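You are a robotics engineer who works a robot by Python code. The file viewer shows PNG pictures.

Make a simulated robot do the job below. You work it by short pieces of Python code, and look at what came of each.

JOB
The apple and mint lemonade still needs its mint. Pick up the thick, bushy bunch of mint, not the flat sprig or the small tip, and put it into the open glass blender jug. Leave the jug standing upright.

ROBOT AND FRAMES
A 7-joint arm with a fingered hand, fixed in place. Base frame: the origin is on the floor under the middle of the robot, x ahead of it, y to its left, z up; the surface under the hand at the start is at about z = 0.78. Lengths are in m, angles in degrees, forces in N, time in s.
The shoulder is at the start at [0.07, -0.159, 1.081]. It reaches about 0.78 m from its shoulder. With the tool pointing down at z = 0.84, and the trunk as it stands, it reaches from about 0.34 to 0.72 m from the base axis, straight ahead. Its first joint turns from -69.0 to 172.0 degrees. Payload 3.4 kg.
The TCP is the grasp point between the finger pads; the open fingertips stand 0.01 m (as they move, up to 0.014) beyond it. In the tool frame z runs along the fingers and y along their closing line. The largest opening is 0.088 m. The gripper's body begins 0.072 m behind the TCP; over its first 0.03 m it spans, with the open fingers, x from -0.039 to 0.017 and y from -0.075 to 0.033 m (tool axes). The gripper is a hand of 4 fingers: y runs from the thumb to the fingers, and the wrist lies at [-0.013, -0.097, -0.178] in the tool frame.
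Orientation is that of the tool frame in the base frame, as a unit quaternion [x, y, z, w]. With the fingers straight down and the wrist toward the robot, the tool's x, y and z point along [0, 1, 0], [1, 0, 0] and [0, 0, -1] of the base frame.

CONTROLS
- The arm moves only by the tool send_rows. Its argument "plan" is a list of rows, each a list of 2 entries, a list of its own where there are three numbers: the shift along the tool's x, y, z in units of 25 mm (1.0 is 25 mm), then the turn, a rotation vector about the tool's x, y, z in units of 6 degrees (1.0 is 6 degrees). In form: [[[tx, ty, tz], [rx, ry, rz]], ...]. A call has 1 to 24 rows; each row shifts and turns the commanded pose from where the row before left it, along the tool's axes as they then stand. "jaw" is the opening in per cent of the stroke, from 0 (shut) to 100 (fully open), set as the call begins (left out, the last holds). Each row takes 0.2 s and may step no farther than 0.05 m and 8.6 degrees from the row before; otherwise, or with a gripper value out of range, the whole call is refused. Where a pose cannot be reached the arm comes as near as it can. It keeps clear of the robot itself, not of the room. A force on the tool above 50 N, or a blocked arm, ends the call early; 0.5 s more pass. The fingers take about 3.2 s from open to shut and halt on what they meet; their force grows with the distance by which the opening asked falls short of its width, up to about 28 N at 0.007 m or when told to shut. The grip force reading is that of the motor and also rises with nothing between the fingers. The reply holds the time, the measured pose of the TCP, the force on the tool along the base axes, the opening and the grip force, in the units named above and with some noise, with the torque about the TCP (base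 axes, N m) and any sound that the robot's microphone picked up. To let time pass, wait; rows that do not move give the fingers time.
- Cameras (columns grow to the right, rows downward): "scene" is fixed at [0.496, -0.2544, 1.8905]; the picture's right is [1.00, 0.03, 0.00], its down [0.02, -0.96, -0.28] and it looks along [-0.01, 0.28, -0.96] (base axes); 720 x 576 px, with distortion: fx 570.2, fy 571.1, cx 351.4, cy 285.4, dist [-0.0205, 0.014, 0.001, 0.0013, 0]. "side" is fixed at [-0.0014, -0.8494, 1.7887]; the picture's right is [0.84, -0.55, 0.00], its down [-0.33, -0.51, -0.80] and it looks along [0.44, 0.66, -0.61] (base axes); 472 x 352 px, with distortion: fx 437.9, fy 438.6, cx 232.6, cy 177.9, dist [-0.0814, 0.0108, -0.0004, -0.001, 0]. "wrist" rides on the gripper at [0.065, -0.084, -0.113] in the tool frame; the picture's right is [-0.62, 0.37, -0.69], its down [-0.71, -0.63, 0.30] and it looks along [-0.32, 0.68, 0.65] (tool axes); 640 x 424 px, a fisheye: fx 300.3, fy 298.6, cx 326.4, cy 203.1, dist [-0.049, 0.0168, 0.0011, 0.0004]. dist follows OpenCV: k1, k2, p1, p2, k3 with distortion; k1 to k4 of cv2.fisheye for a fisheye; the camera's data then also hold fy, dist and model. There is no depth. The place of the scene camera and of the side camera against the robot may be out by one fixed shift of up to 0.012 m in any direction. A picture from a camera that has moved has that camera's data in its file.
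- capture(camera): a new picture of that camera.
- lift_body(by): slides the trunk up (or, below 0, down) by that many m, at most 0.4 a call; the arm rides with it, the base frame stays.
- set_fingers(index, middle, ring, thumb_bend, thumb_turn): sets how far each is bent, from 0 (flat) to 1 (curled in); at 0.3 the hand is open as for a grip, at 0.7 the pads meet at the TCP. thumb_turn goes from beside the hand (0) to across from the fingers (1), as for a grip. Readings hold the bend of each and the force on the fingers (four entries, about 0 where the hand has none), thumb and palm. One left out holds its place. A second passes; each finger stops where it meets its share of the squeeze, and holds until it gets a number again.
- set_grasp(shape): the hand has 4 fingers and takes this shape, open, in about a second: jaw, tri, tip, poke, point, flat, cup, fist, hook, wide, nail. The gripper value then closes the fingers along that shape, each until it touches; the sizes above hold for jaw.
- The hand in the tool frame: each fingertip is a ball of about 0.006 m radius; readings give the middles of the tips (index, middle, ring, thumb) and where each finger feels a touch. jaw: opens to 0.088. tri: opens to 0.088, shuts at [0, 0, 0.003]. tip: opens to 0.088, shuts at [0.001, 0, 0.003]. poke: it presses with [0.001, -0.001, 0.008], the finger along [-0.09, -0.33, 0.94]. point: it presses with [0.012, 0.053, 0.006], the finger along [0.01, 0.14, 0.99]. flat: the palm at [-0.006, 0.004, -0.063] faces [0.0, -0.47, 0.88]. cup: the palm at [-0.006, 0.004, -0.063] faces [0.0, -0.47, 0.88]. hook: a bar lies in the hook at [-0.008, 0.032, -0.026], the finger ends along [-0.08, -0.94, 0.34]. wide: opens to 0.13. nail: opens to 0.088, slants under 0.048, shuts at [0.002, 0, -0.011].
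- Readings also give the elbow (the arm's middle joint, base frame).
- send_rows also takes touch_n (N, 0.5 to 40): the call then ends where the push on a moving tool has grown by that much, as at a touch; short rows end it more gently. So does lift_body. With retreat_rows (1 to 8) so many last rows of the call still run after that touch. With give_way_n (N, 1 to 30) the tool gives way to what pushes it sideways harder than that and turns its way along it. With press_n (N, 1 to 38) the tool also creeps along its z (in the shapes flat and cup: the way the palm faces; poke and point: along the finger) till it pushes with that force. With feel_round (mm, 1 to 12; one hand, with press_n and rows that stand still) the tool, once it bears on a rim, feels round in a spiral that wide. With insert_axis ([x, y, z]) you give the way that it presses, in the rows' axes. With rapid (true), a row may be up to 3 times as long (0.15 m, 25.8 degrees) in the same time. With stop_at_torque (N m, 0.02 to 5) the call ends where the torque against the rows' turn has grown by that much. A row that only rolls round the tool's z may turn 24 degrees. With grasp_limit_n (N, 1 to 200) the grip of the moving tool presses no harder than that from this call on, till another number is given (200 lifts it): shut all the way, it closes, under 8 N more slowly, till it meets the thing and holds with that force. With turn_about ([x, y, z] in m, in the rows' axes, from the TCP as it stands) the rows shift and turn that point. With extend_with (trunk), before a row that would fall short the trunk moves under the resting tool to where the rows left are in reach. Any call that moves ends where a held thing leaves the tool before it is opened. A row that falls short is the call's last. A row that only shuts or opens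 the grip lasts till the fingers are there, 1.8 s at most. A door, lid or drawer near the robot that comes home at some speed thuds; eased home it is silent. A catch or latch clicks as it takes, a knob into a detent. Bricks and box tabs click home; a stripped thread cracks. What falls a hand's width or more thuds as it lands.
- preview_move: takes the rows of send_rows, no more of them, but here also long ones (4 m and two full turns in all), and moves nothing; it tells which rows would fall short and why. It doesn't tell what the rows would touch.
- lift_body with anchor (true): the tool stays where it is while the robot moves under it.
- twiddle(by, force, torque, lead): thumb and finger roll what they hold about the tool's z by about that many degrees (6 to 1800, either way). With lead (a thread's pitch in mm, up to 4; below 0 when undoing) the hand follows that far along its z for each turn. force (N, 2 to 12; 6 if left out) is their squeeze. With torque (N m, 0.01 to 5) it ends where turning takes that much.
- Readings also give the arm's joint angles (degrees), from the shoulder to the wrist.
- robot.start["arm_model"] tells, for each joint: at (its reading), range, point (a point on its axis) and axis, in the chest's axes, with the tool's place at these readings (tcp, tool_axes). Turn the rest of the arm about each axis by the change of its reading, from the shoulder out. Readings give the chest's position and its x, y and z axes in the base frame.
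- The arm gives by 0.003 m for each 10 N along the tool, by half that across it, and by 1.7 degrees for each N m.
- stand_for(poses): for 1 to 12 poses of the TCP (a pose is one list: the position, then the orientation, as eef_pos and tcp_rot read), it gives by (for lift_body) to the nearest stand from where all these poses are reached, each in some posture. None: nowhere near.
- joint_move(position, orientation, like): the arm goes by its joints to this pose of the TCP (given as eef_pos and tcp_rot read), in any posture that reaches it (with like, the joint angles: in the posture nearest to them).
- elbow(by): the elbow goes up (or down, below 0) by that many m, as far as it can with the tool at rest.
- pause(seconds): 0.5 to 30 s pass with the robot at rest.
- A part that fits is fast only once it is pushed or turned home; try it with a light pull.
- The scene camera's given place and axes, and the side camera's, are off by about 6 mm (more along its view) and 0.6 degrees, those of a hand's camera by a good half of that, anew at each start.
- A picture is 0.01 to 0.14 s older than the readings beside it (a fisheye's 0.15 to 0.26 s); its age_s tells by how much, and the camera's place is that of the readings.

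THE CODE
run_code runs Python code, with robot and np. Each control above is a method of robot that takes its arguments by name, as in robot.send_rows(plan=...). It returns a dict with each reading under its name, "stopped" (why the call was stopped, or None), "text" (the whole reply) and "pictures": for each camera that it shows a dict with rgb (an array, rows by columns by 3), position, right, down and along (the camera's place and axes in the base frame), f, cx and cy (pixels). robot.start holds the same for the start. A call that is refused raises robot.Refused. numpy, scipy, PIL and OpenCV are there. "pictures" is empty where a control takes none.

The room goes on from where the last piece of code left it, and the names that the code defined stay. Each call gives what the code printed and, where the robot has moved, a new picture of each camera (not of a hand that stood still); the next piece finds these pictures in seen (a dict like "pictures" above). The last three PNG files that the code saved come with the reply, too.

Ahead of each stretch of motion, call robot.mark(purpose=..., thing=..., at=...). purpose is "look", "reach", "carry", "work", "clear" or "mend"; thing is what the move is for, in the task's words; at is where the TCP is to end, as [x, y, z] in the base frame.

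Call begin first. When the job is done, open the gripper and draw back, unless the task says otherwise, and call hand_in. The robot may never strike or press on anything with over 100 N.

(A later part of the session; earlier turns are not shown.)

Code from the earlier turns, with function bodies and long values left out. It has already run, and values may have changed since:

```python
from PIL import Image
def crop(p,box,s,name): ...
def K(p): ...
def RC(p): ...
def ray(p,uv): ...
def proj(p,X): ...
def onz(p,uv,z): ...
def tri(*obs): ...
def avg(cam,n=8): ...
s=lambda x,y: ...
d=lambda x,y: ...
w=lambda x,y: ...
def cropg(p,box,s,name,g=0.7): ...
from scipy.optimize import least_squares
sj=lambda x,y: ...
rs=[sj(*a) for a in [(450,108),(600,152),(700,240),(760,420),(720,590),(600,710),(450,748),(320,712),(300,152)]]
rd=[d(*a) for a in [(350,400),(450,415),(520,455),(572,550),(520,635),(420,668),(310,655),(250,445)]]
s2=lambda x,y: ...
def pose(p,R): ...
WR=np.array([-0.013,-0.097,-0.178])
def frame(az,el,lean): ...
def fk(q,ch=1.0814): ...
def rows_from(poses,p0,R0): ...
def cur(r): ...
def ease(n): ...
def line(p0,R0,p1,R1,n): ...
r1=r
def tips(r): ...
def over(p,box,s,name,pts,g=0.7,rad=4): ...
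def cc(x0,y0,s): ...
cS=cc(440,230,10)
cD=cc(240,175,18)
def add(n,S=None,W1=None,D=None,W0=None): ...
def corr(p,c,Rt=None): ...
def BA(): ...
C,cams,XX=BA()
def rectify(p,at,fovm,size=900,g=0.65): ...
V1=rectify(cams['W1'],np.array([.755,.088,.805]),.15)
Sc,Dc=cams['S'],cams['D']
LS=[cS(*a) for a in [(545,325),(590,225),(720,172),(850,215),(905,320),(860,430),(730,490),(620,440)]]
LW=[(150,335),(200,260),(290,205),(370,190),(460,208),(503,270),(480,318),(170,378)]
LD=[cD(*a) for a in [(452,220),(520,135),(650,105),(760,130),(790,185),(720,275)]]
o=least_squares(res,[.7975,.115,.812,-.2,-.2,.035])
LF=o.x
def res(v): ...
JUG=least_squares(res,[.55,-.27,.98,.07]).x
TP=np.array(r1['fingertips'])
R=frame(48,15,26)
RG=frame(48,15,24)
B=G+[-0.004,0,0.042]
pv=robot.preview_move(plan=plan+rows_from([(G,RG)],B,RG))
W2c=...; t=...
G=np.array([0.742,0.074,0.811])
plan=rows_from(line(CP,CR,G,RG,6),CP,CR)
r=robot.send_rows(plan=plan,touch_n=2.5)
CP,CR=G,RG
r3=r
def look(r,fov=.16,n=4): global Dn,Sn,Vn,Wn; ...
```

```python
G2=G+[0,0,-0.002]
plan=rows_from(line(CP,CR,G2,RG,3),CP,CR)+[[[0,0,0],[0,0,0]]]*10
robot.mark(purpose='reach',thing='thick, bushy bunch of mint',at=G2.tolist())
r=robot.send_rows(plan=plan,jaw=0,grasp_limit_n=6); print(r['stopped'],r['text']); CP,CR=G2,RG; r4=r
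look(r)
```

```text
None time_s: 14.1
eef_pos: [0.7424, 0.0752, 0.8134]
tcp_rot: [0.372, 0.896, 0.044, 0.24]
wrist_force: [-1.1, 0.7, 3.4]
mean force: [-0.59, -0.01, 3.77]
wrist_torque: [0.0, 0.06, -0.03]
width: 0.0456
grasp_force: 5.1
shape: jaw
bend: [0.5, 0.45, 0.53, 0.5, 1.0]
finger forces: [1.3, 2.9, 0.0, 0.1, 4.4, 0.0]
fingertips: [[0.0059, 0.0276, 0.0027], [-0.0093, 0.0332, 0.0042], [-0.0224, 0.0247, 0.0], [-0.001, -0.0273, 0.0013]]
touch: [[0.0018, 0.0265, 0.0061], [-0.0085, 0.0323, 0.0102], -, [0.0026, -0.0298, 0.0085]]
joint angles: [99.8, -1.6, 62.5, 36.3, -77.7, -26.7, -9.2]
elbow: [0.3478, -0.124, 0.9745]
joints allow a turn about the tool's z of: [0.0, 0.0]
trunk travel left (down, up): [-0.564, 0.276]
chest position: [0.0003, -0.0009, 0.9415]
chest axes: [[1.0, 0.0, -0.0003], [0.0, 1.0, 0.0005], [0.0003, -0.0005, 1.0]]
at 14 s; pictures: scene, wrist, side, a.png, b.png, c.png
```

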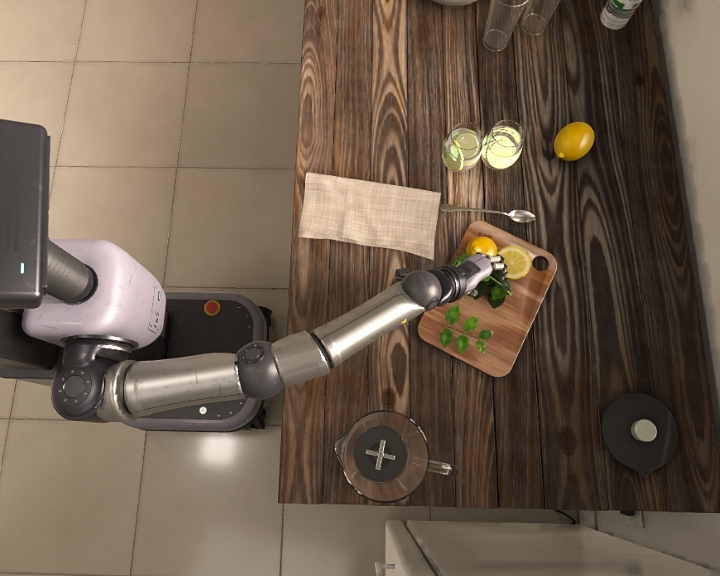

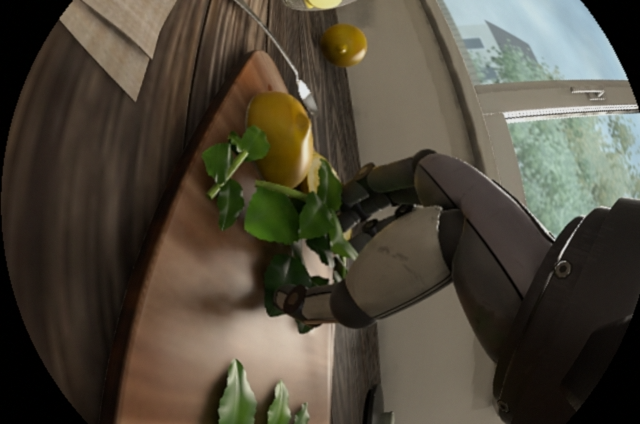

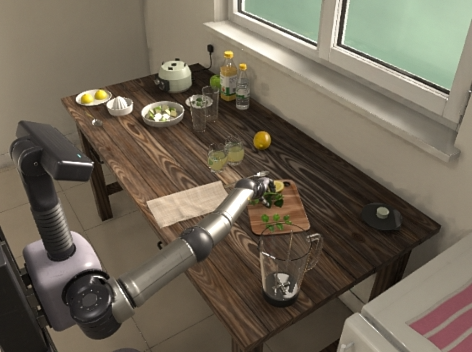

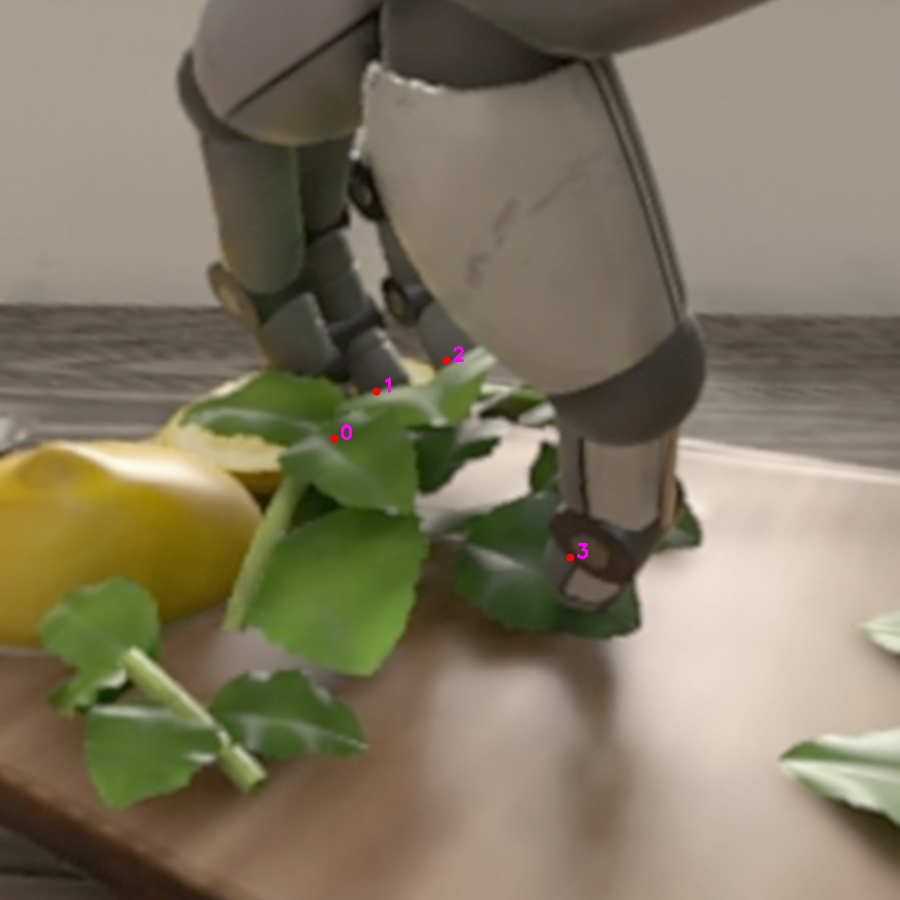

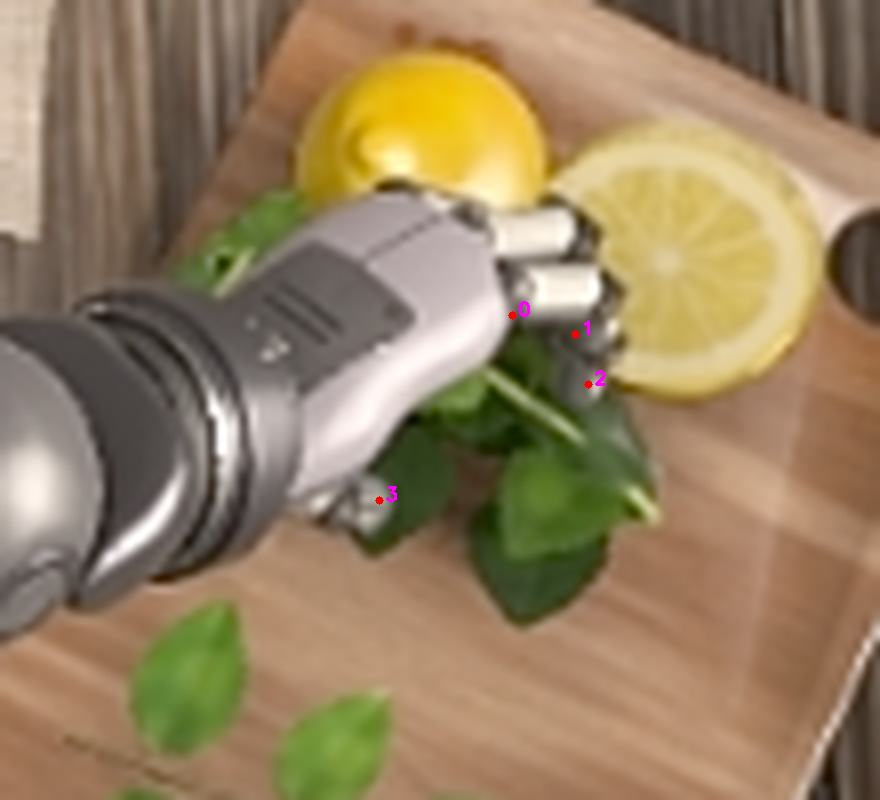

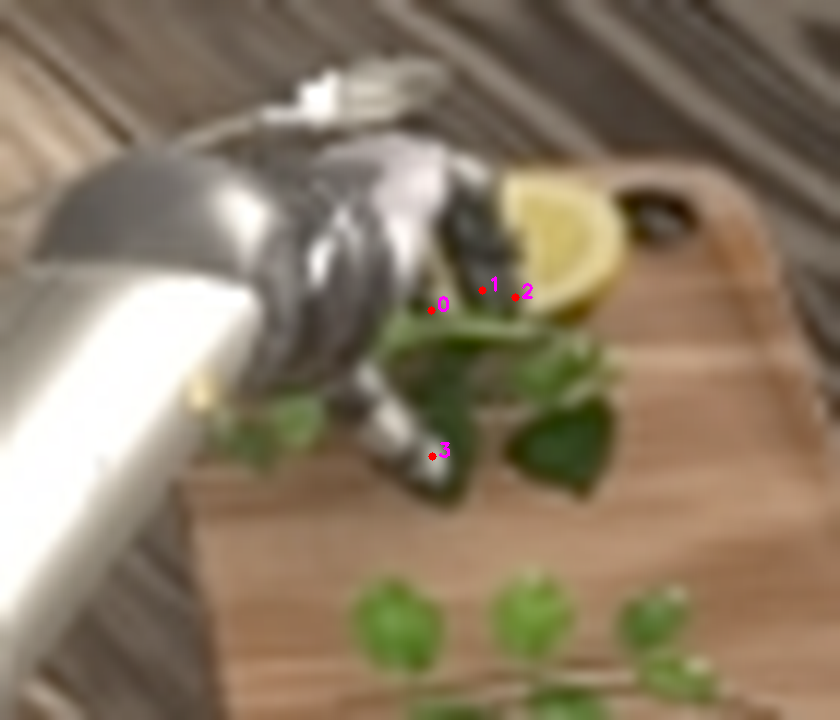

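```python
W4=Wn;S4=Sn;D4=Dn
p,R=cur(r4)
print(tips(r4).round(4));print([None if t is None or isinstance(t,str) else (p+R@t).round(4) for t in r4['touch']] if not isinstance(r4['touch'],str) else r4['touch'])
print(r3['pictures'].keys())
V4=rectify(W4,np.array([.745,.075,.812]),.11,1000,g=.55);Image.fromarray(V4['rgb']).save('a.png')
V2b=rectify(W2c,np.array([.748,.082,.812]),.11,1000,g=.55);Image.fromarray(V2b['rgb']).save('b.png')
V1b=rectify(cams['W1'],np.array([.748,.082,.812]),.11,1000,g=.55);Image.fromarray(V1b['rgb']).save('c.png')
```

```text
[[0.7579 0.0988 0.8158]
 [0.7714 0.0923 0.8219]
 [0.772  0.0776 0.8286]
 [0.726  0.0547 0.8056]]
[array([0.7612, 0.0949, 0.8141]), array([0.7731, 0.0916, 0.8161]), None, array([0.7255, 0.0547, 0.7972])]
dict_keys([])
at 14 s; pictures: a.png, b.png, c.png
```

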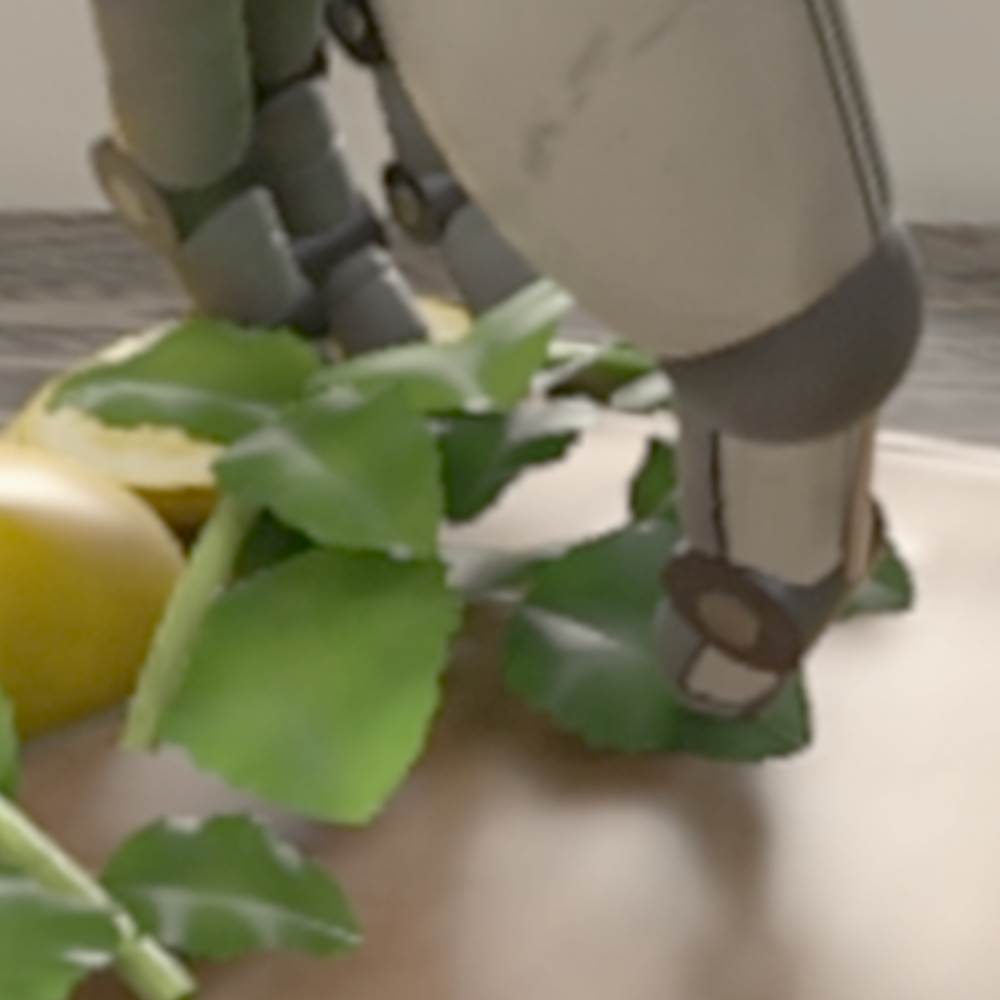

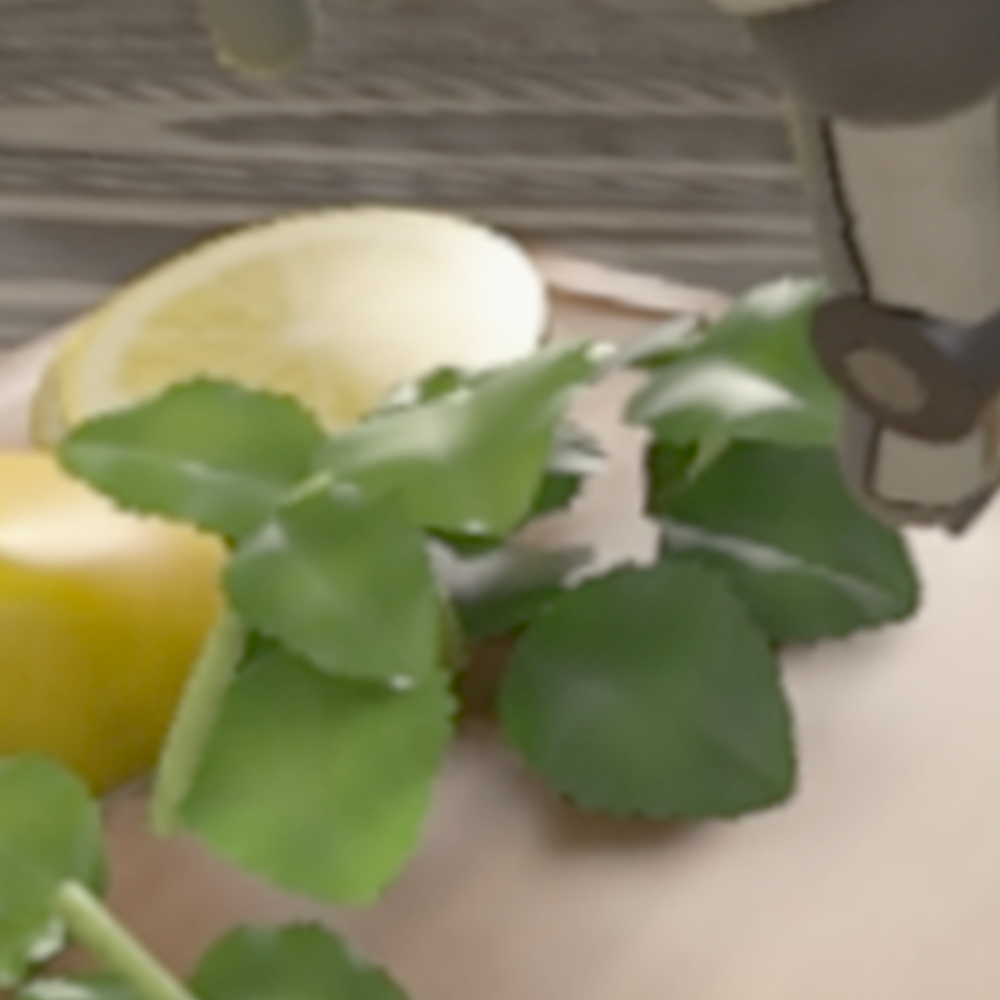

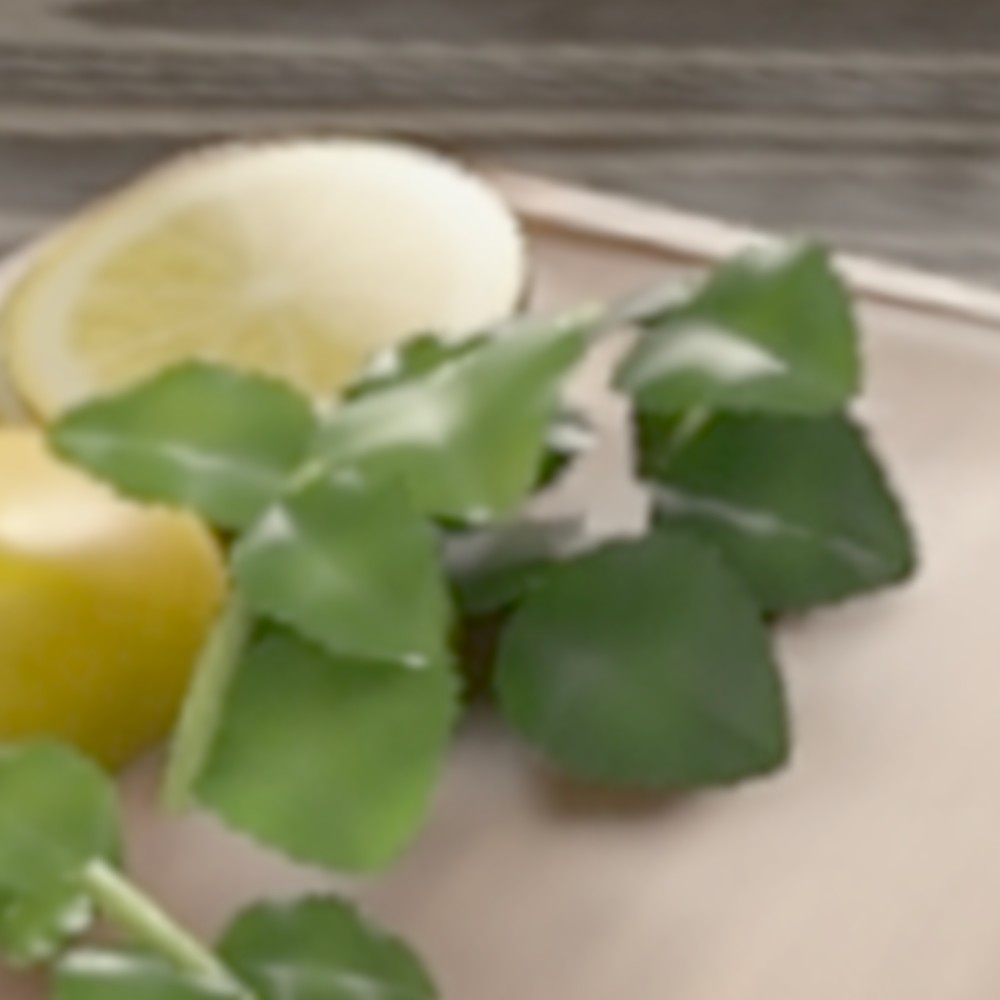

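```python
G3=np.array([0.742,0.074,0.819])
plan=rows_from(line(CP,CR,G3,RG,6),CP,CR)+[[[0,0,0],[0,0,0]]]*6
robot.mark(purpose='reach',thing='thick, bushy bunch of mint',at=G3.tolist())
r=robot.send_rows(plan=plan,jaw=0,grasp_limit_n=6); print(r['stopped'],r['text']); CP,CR=G3,RG; r5=r
look(r)
```

```text
stopped in row 8: the held thing left the tool; the commanded pose is now the measured one time_s: 15.8
eef_pos: [0.7408, 0.0752, 0.8202]
tcp_rot: [0.372, 0.896, 0.044, 0.24]
wrist_force: [-0.6, 0.2, 0.4]
mean force: [-0.04, 0.27, -0.19]
wrist_torque: [0.0, -0.01, -0.02]
width: 0.0314
grasp_force: 0.1
shape: jaw
bend: [0.56, 0.53, 0.56, 0.58, 1.0]
finger forces: [0.1, 0.0, 0.1, 0.0, 0.0, 0.1]
fingertips: [[0.0052, 0.0213, 0.0029], [-0.0088, 0.0261, 0.0031], [-0.0229, 0.0213, -0.0001], [-0.0004, -0.0196, 0.002]]
joint angles: [100.7, -1.5, 62.6, 36.6, -77.2, -27.3, -9.3]
elbow: [0.3486, -0.1253, 0.9784]
joints allow a turn about the tool's z of: [0.0, 0.0]
trunk travel left (down, up): [-0.564, 0.276]
chest position: [0.0007, -0.0017, 0.94]
chest axes: [[1.0, 0.0, -0.0011], [0.0, 1.0, 0.0004], [0.0011, -0.0004, 1.0]]
stopped in row 8: the held thing left the tool; the commanded pose is now the measured one
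at 16 s; pictures: scene, wrist, side, a.png, b.png, c.png
```

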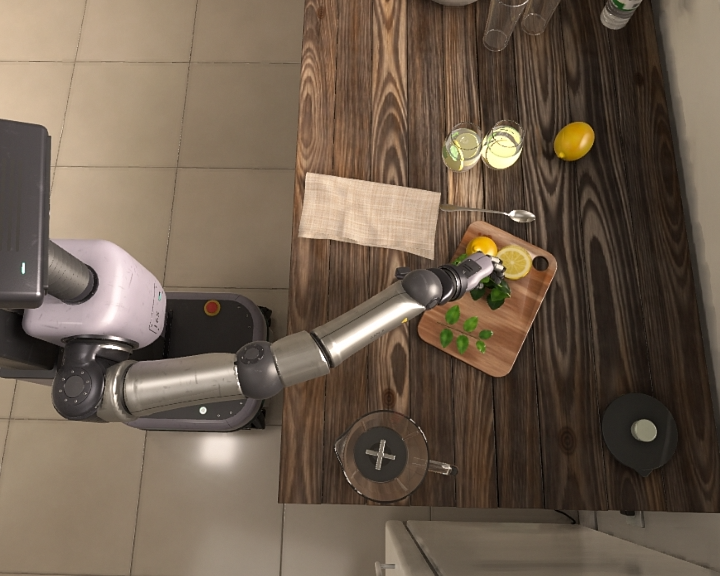

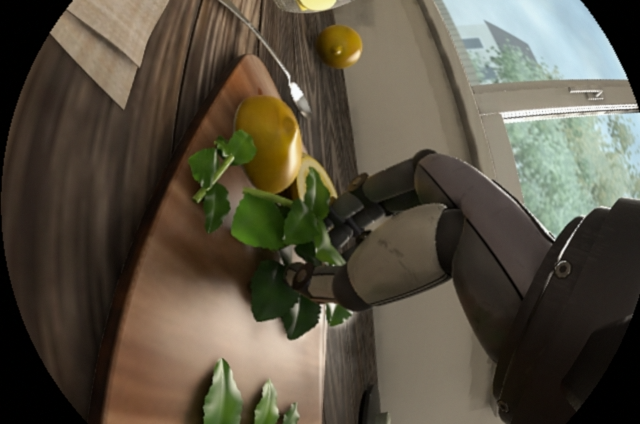

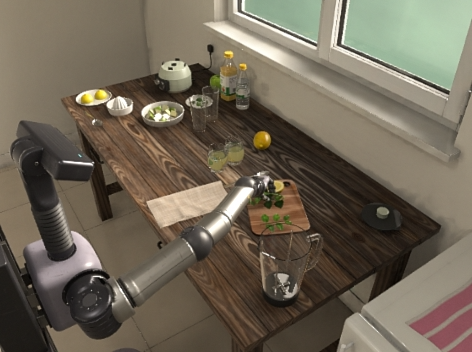

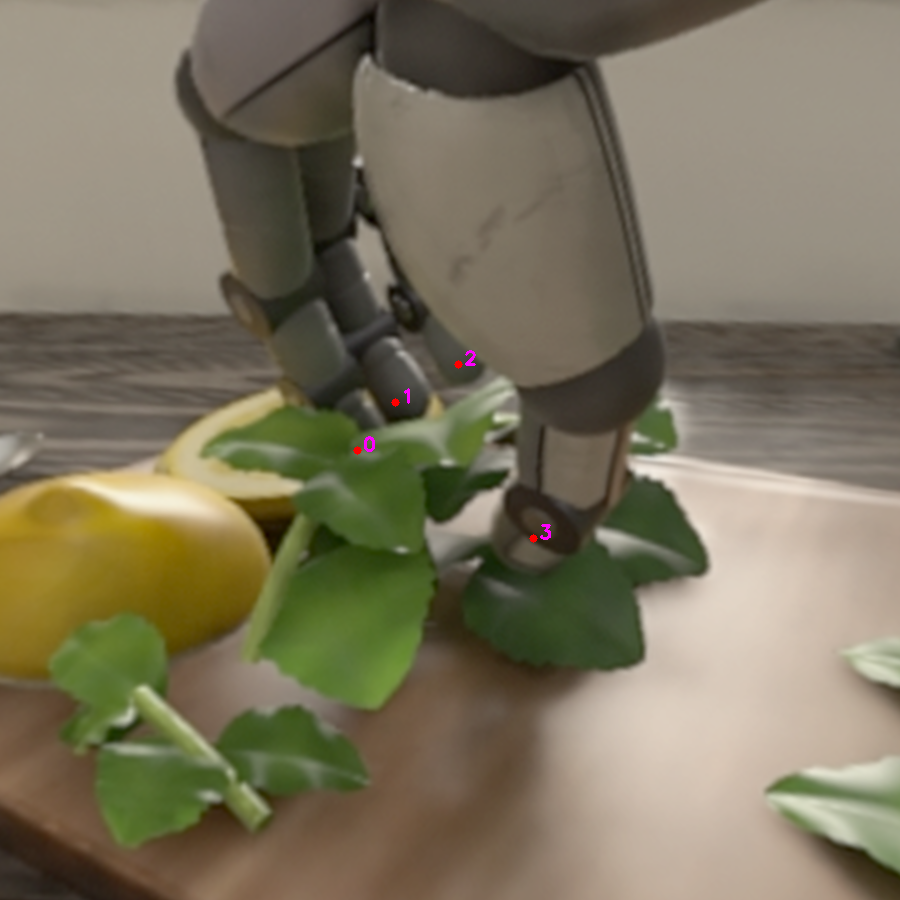

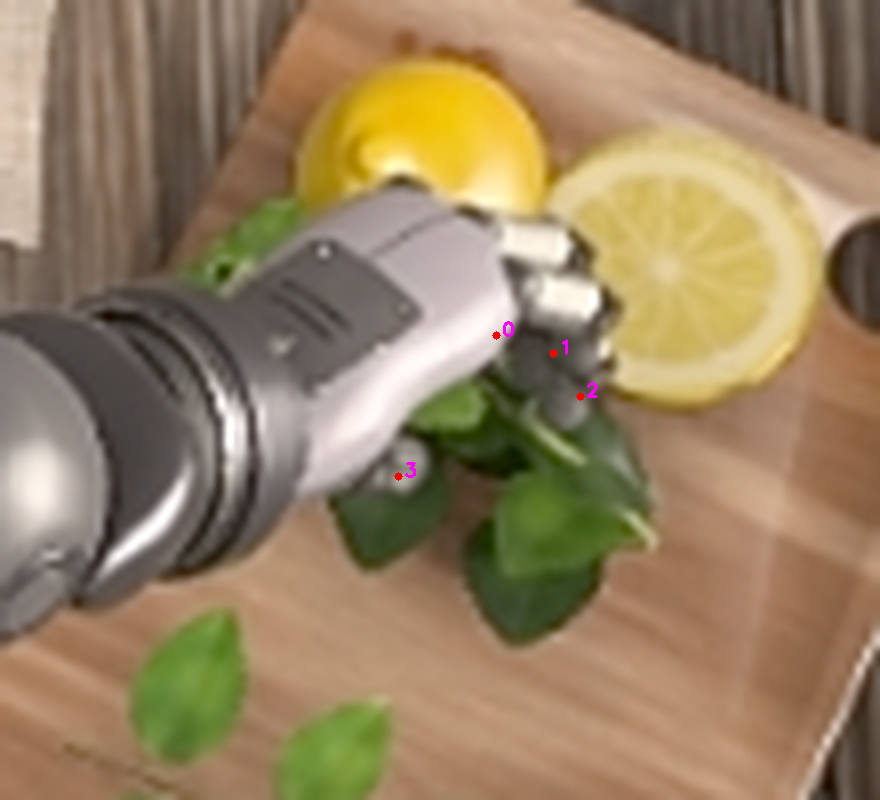

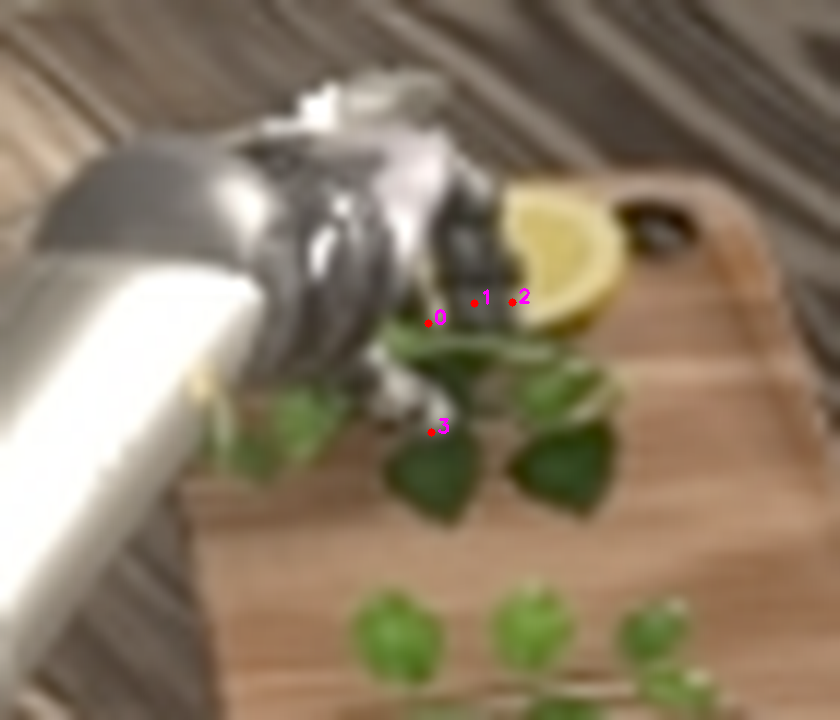

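```python
r=robot.capture(camera='wrist');print(r['text']);print(r.keys())
if 'eef_pos' in r: look(r); print(tips(r).round(4))
```

```text
taken
dict_keys(['stopped', 'text', 'taken', 'pictures'])
at 16 s; pictures: none, as the robot has not moved
```

```python
look(r5,fov=.11)
```

```text
at 16 s; pictures: a.png, b.png, c.png
```

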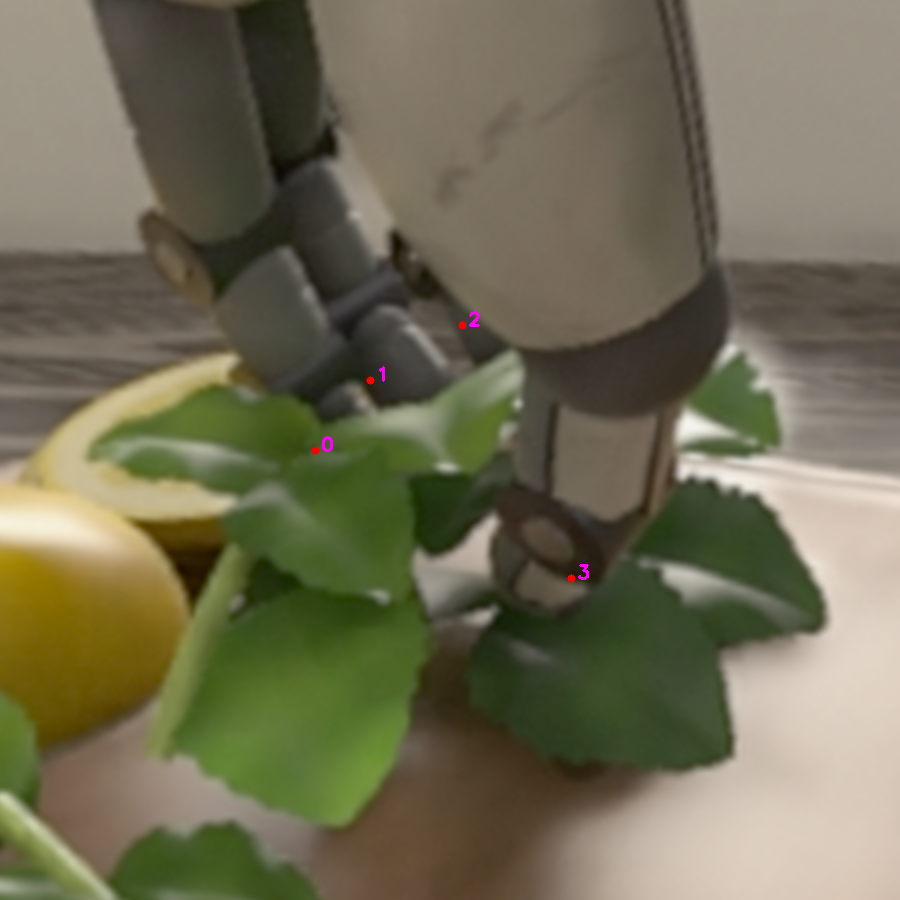

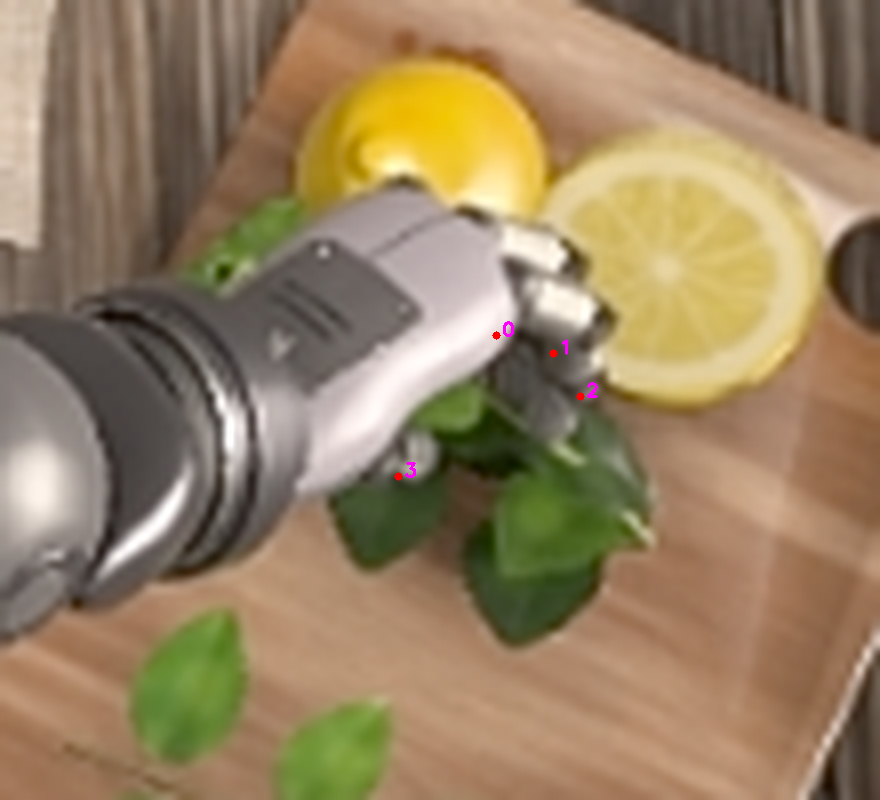

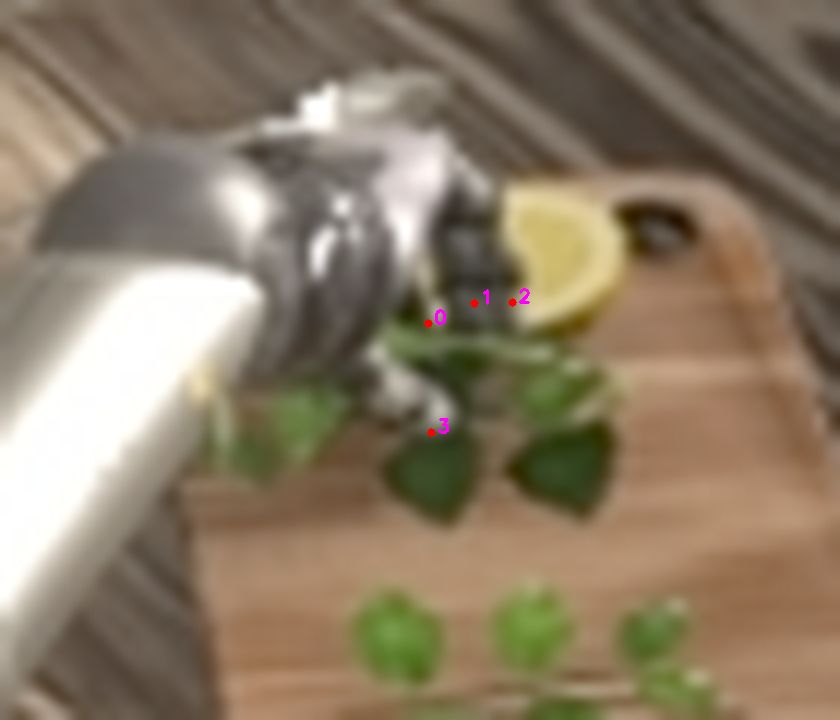

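```python
CP,CR=cur(r5)
G4=CP+[0,0,-0.003]
plan=rows_from(line(CP,CR,G4,CR,2),CP,CR)+[[[0,0,0],[0,0,0]]]*6
robot.mark(purpose='reach',thing='thick, bushy bunch of mint',at=G4.tolist())
r=robot.send_rows(plan=plan,jaw=0,grasp_limit_n=6); print(r['stopped'],r['text']); CP=G4; r6=r
look(r,fov=.12)
```

```text
None time_s: 18.1
eef_pos: [0.7409, 0.0742, 0.8194]
tcp_rot: [0.372, 0.895, 0.047, 0.241]
wrist_force: [-0.7, 0.2, 3.6]
mean force: [-0.09, -0.03, 3.69]
wrist_torque: [-0.01, -0.04, 0.03]
width: 0.0087
grasp_force: 6.2
shape: jaw
bend: [0.68, 0.62, 0.7, 0.68, 1.0]
finger forces: [5.5, 6.5, 0.0, 0.1, 6.4, 0.0]
fingertips: [[0.0029, 0.0088, 0.0028], [-0.0083, 0.0135, 0.0027], [-0.0228, 0.0059, 0.0002], [0.0003, -0.0095, 0.0031]]
touch: [[0.0048, 0.0116, -0.0072], [-0.009, 0.0116, 0.0086], -, [-0.0022, -0.0064, 0.0041]]
joint angles: [100.7, -1.4, 62.3, 37.0, -77.4, -26.8, -8.9]
elbow: [0.3461, -0.1274, 0.9785]
joints allow a turn about the tool's z of: [0.0, 0.0]
trunk travel left (down, up): [-0.564, 0.276]
chest position: [0.0007, -0.0011, 0.9405]
chest axes: [[1.0, 0.0, -0.0005], [0.0, 1.0, 0.0005], [0.0005, -0.0005, 1.0]]
at 18 s; pictures: scene, wrist, side, a.png, b.png, c.png
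```

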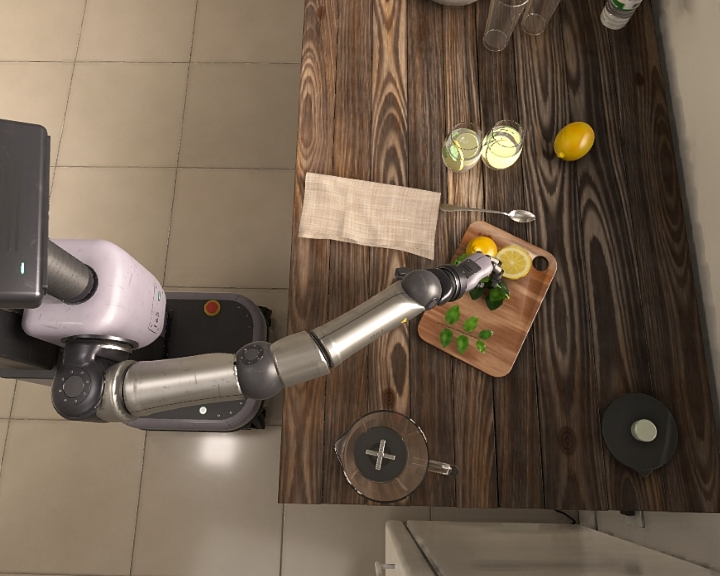

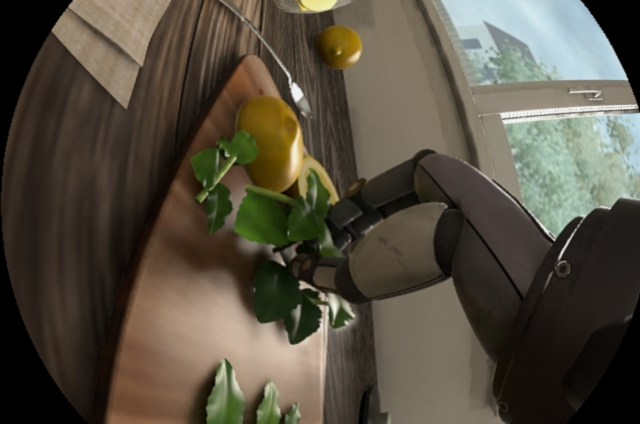

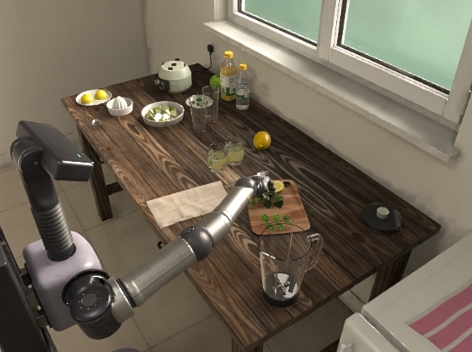

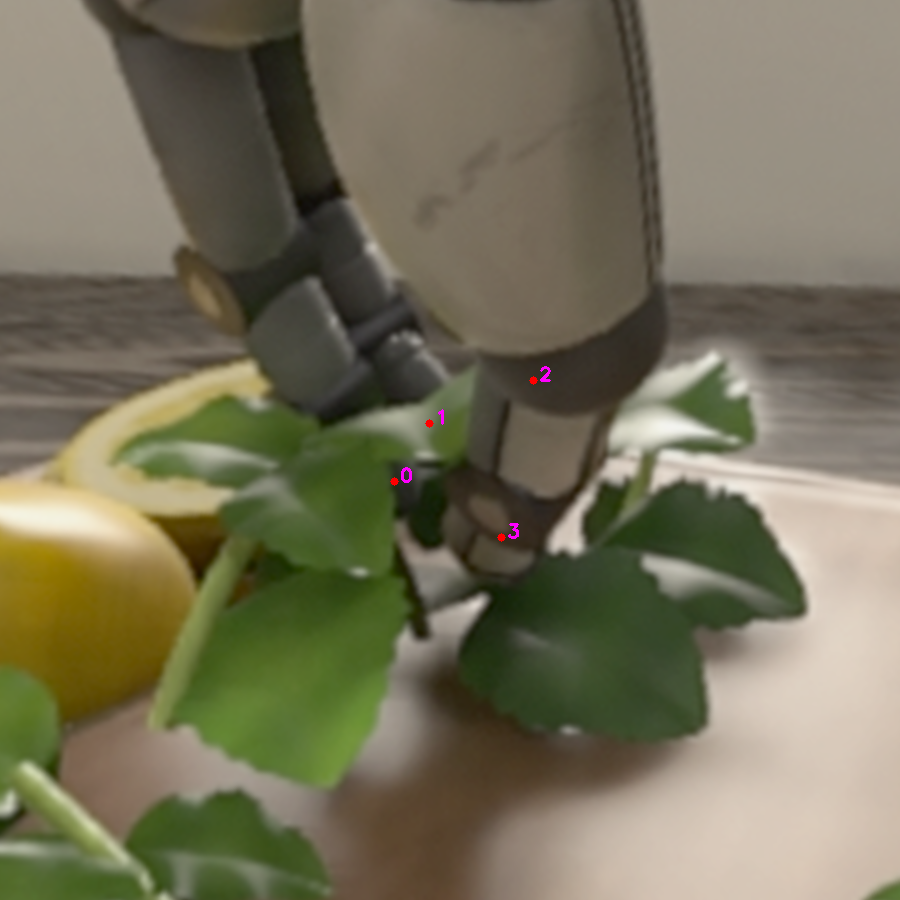

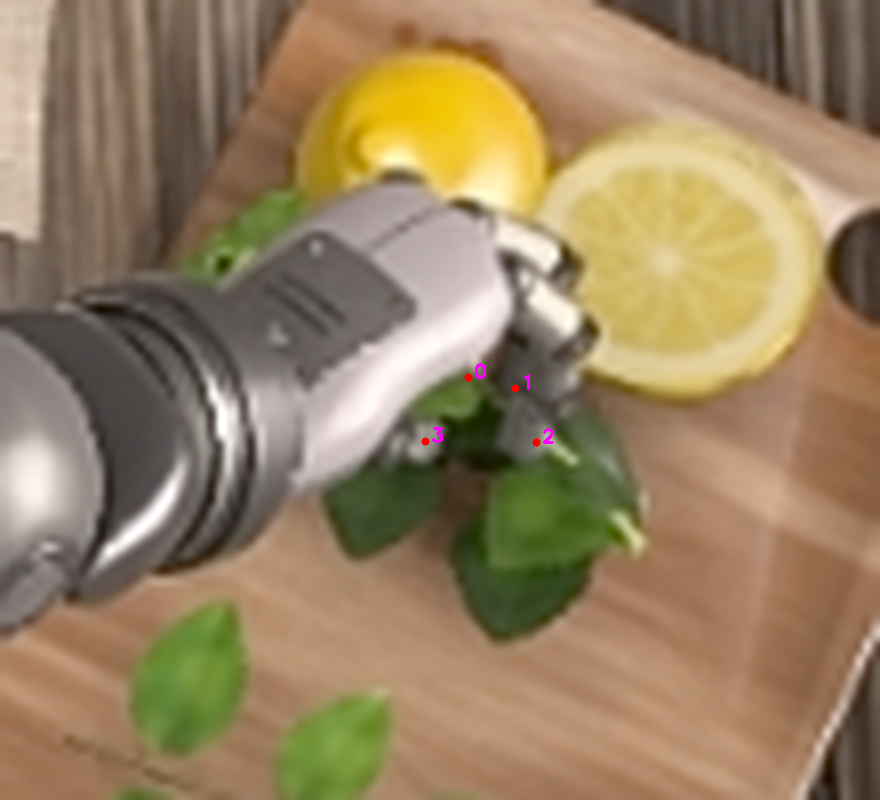

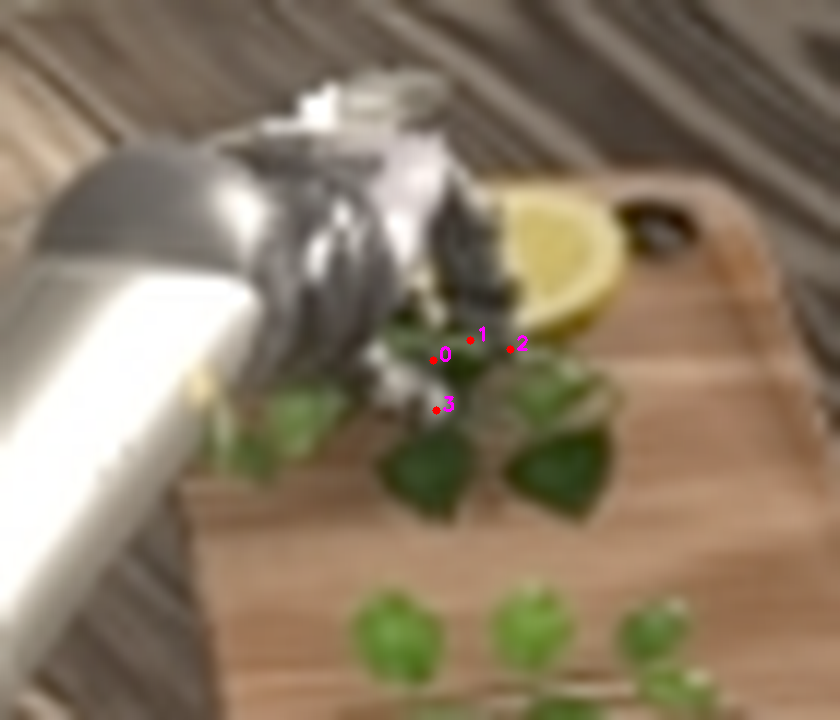

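```python
L1=CP+[-0.003,-0.012,0.06]
plan=rows_from(line(CP,CR,L1,CR,7),CP,CR)
robot.mark(purpose='carry',thing='thick, bushy bunch of mint',at=L1.tolist())
r=robot.send_rows(plan=plan); print(r['stopped'],r['text']); CP=L1; r7=r
if r['stopped']: CP,CR=cur(r)
look(r,fov=.16)
```

```text
None time_s: 20.1
eef_pos: [0.7373, 0.0634, 0.8771]
tcp_rot: [0.372, 0.895, 0.045, 0.241]
wrist_force: [0.0, 0.0, 0.2]
wrist_torque: [0.0, 0.01, 0.02]
width: 0.0087
grasp_force: 3.8
shape: jaw
bend: [0.68, 0.63, 0.7, 0.67, 1.0]
finger forces: [4.3, 3.7, 0.1, 0.0, 5.4, 0.0]
fingertips: [[0.0046, 0.0091, 0.0033], [-0.0083, 0.0135, 0.0027], [-0.0228, 0.0059, 0.0002], [-0.0001, -0.01, 0.0022]]
touch: [[0.0049, 0.0105, -0.0064], [-0.0107, 0.0097, 0.0061], -, [-0.0027, -0.0062, 0.0043]]
joint angles: [106.7, 0.9, 64.4, 38.6, -73.3, -32.3, -12.4]
elbow: [0.3428, -0.1373, 1.0095]
joints allow a turn about the tool's z of: [0.0, 0.0]
trunk travel left (down, up): [-0.564, 0.276]
chest position: [0.0016, -0.001, 0.9406]
chest axes: [[1.0, 0.0, -0.0012], [0.0, 1.0, 0.0005], [0.0012, -0.0005, 1.0]]
at 20 s; pictures: scene, wrist, side, a.png, b.png, c.png
```

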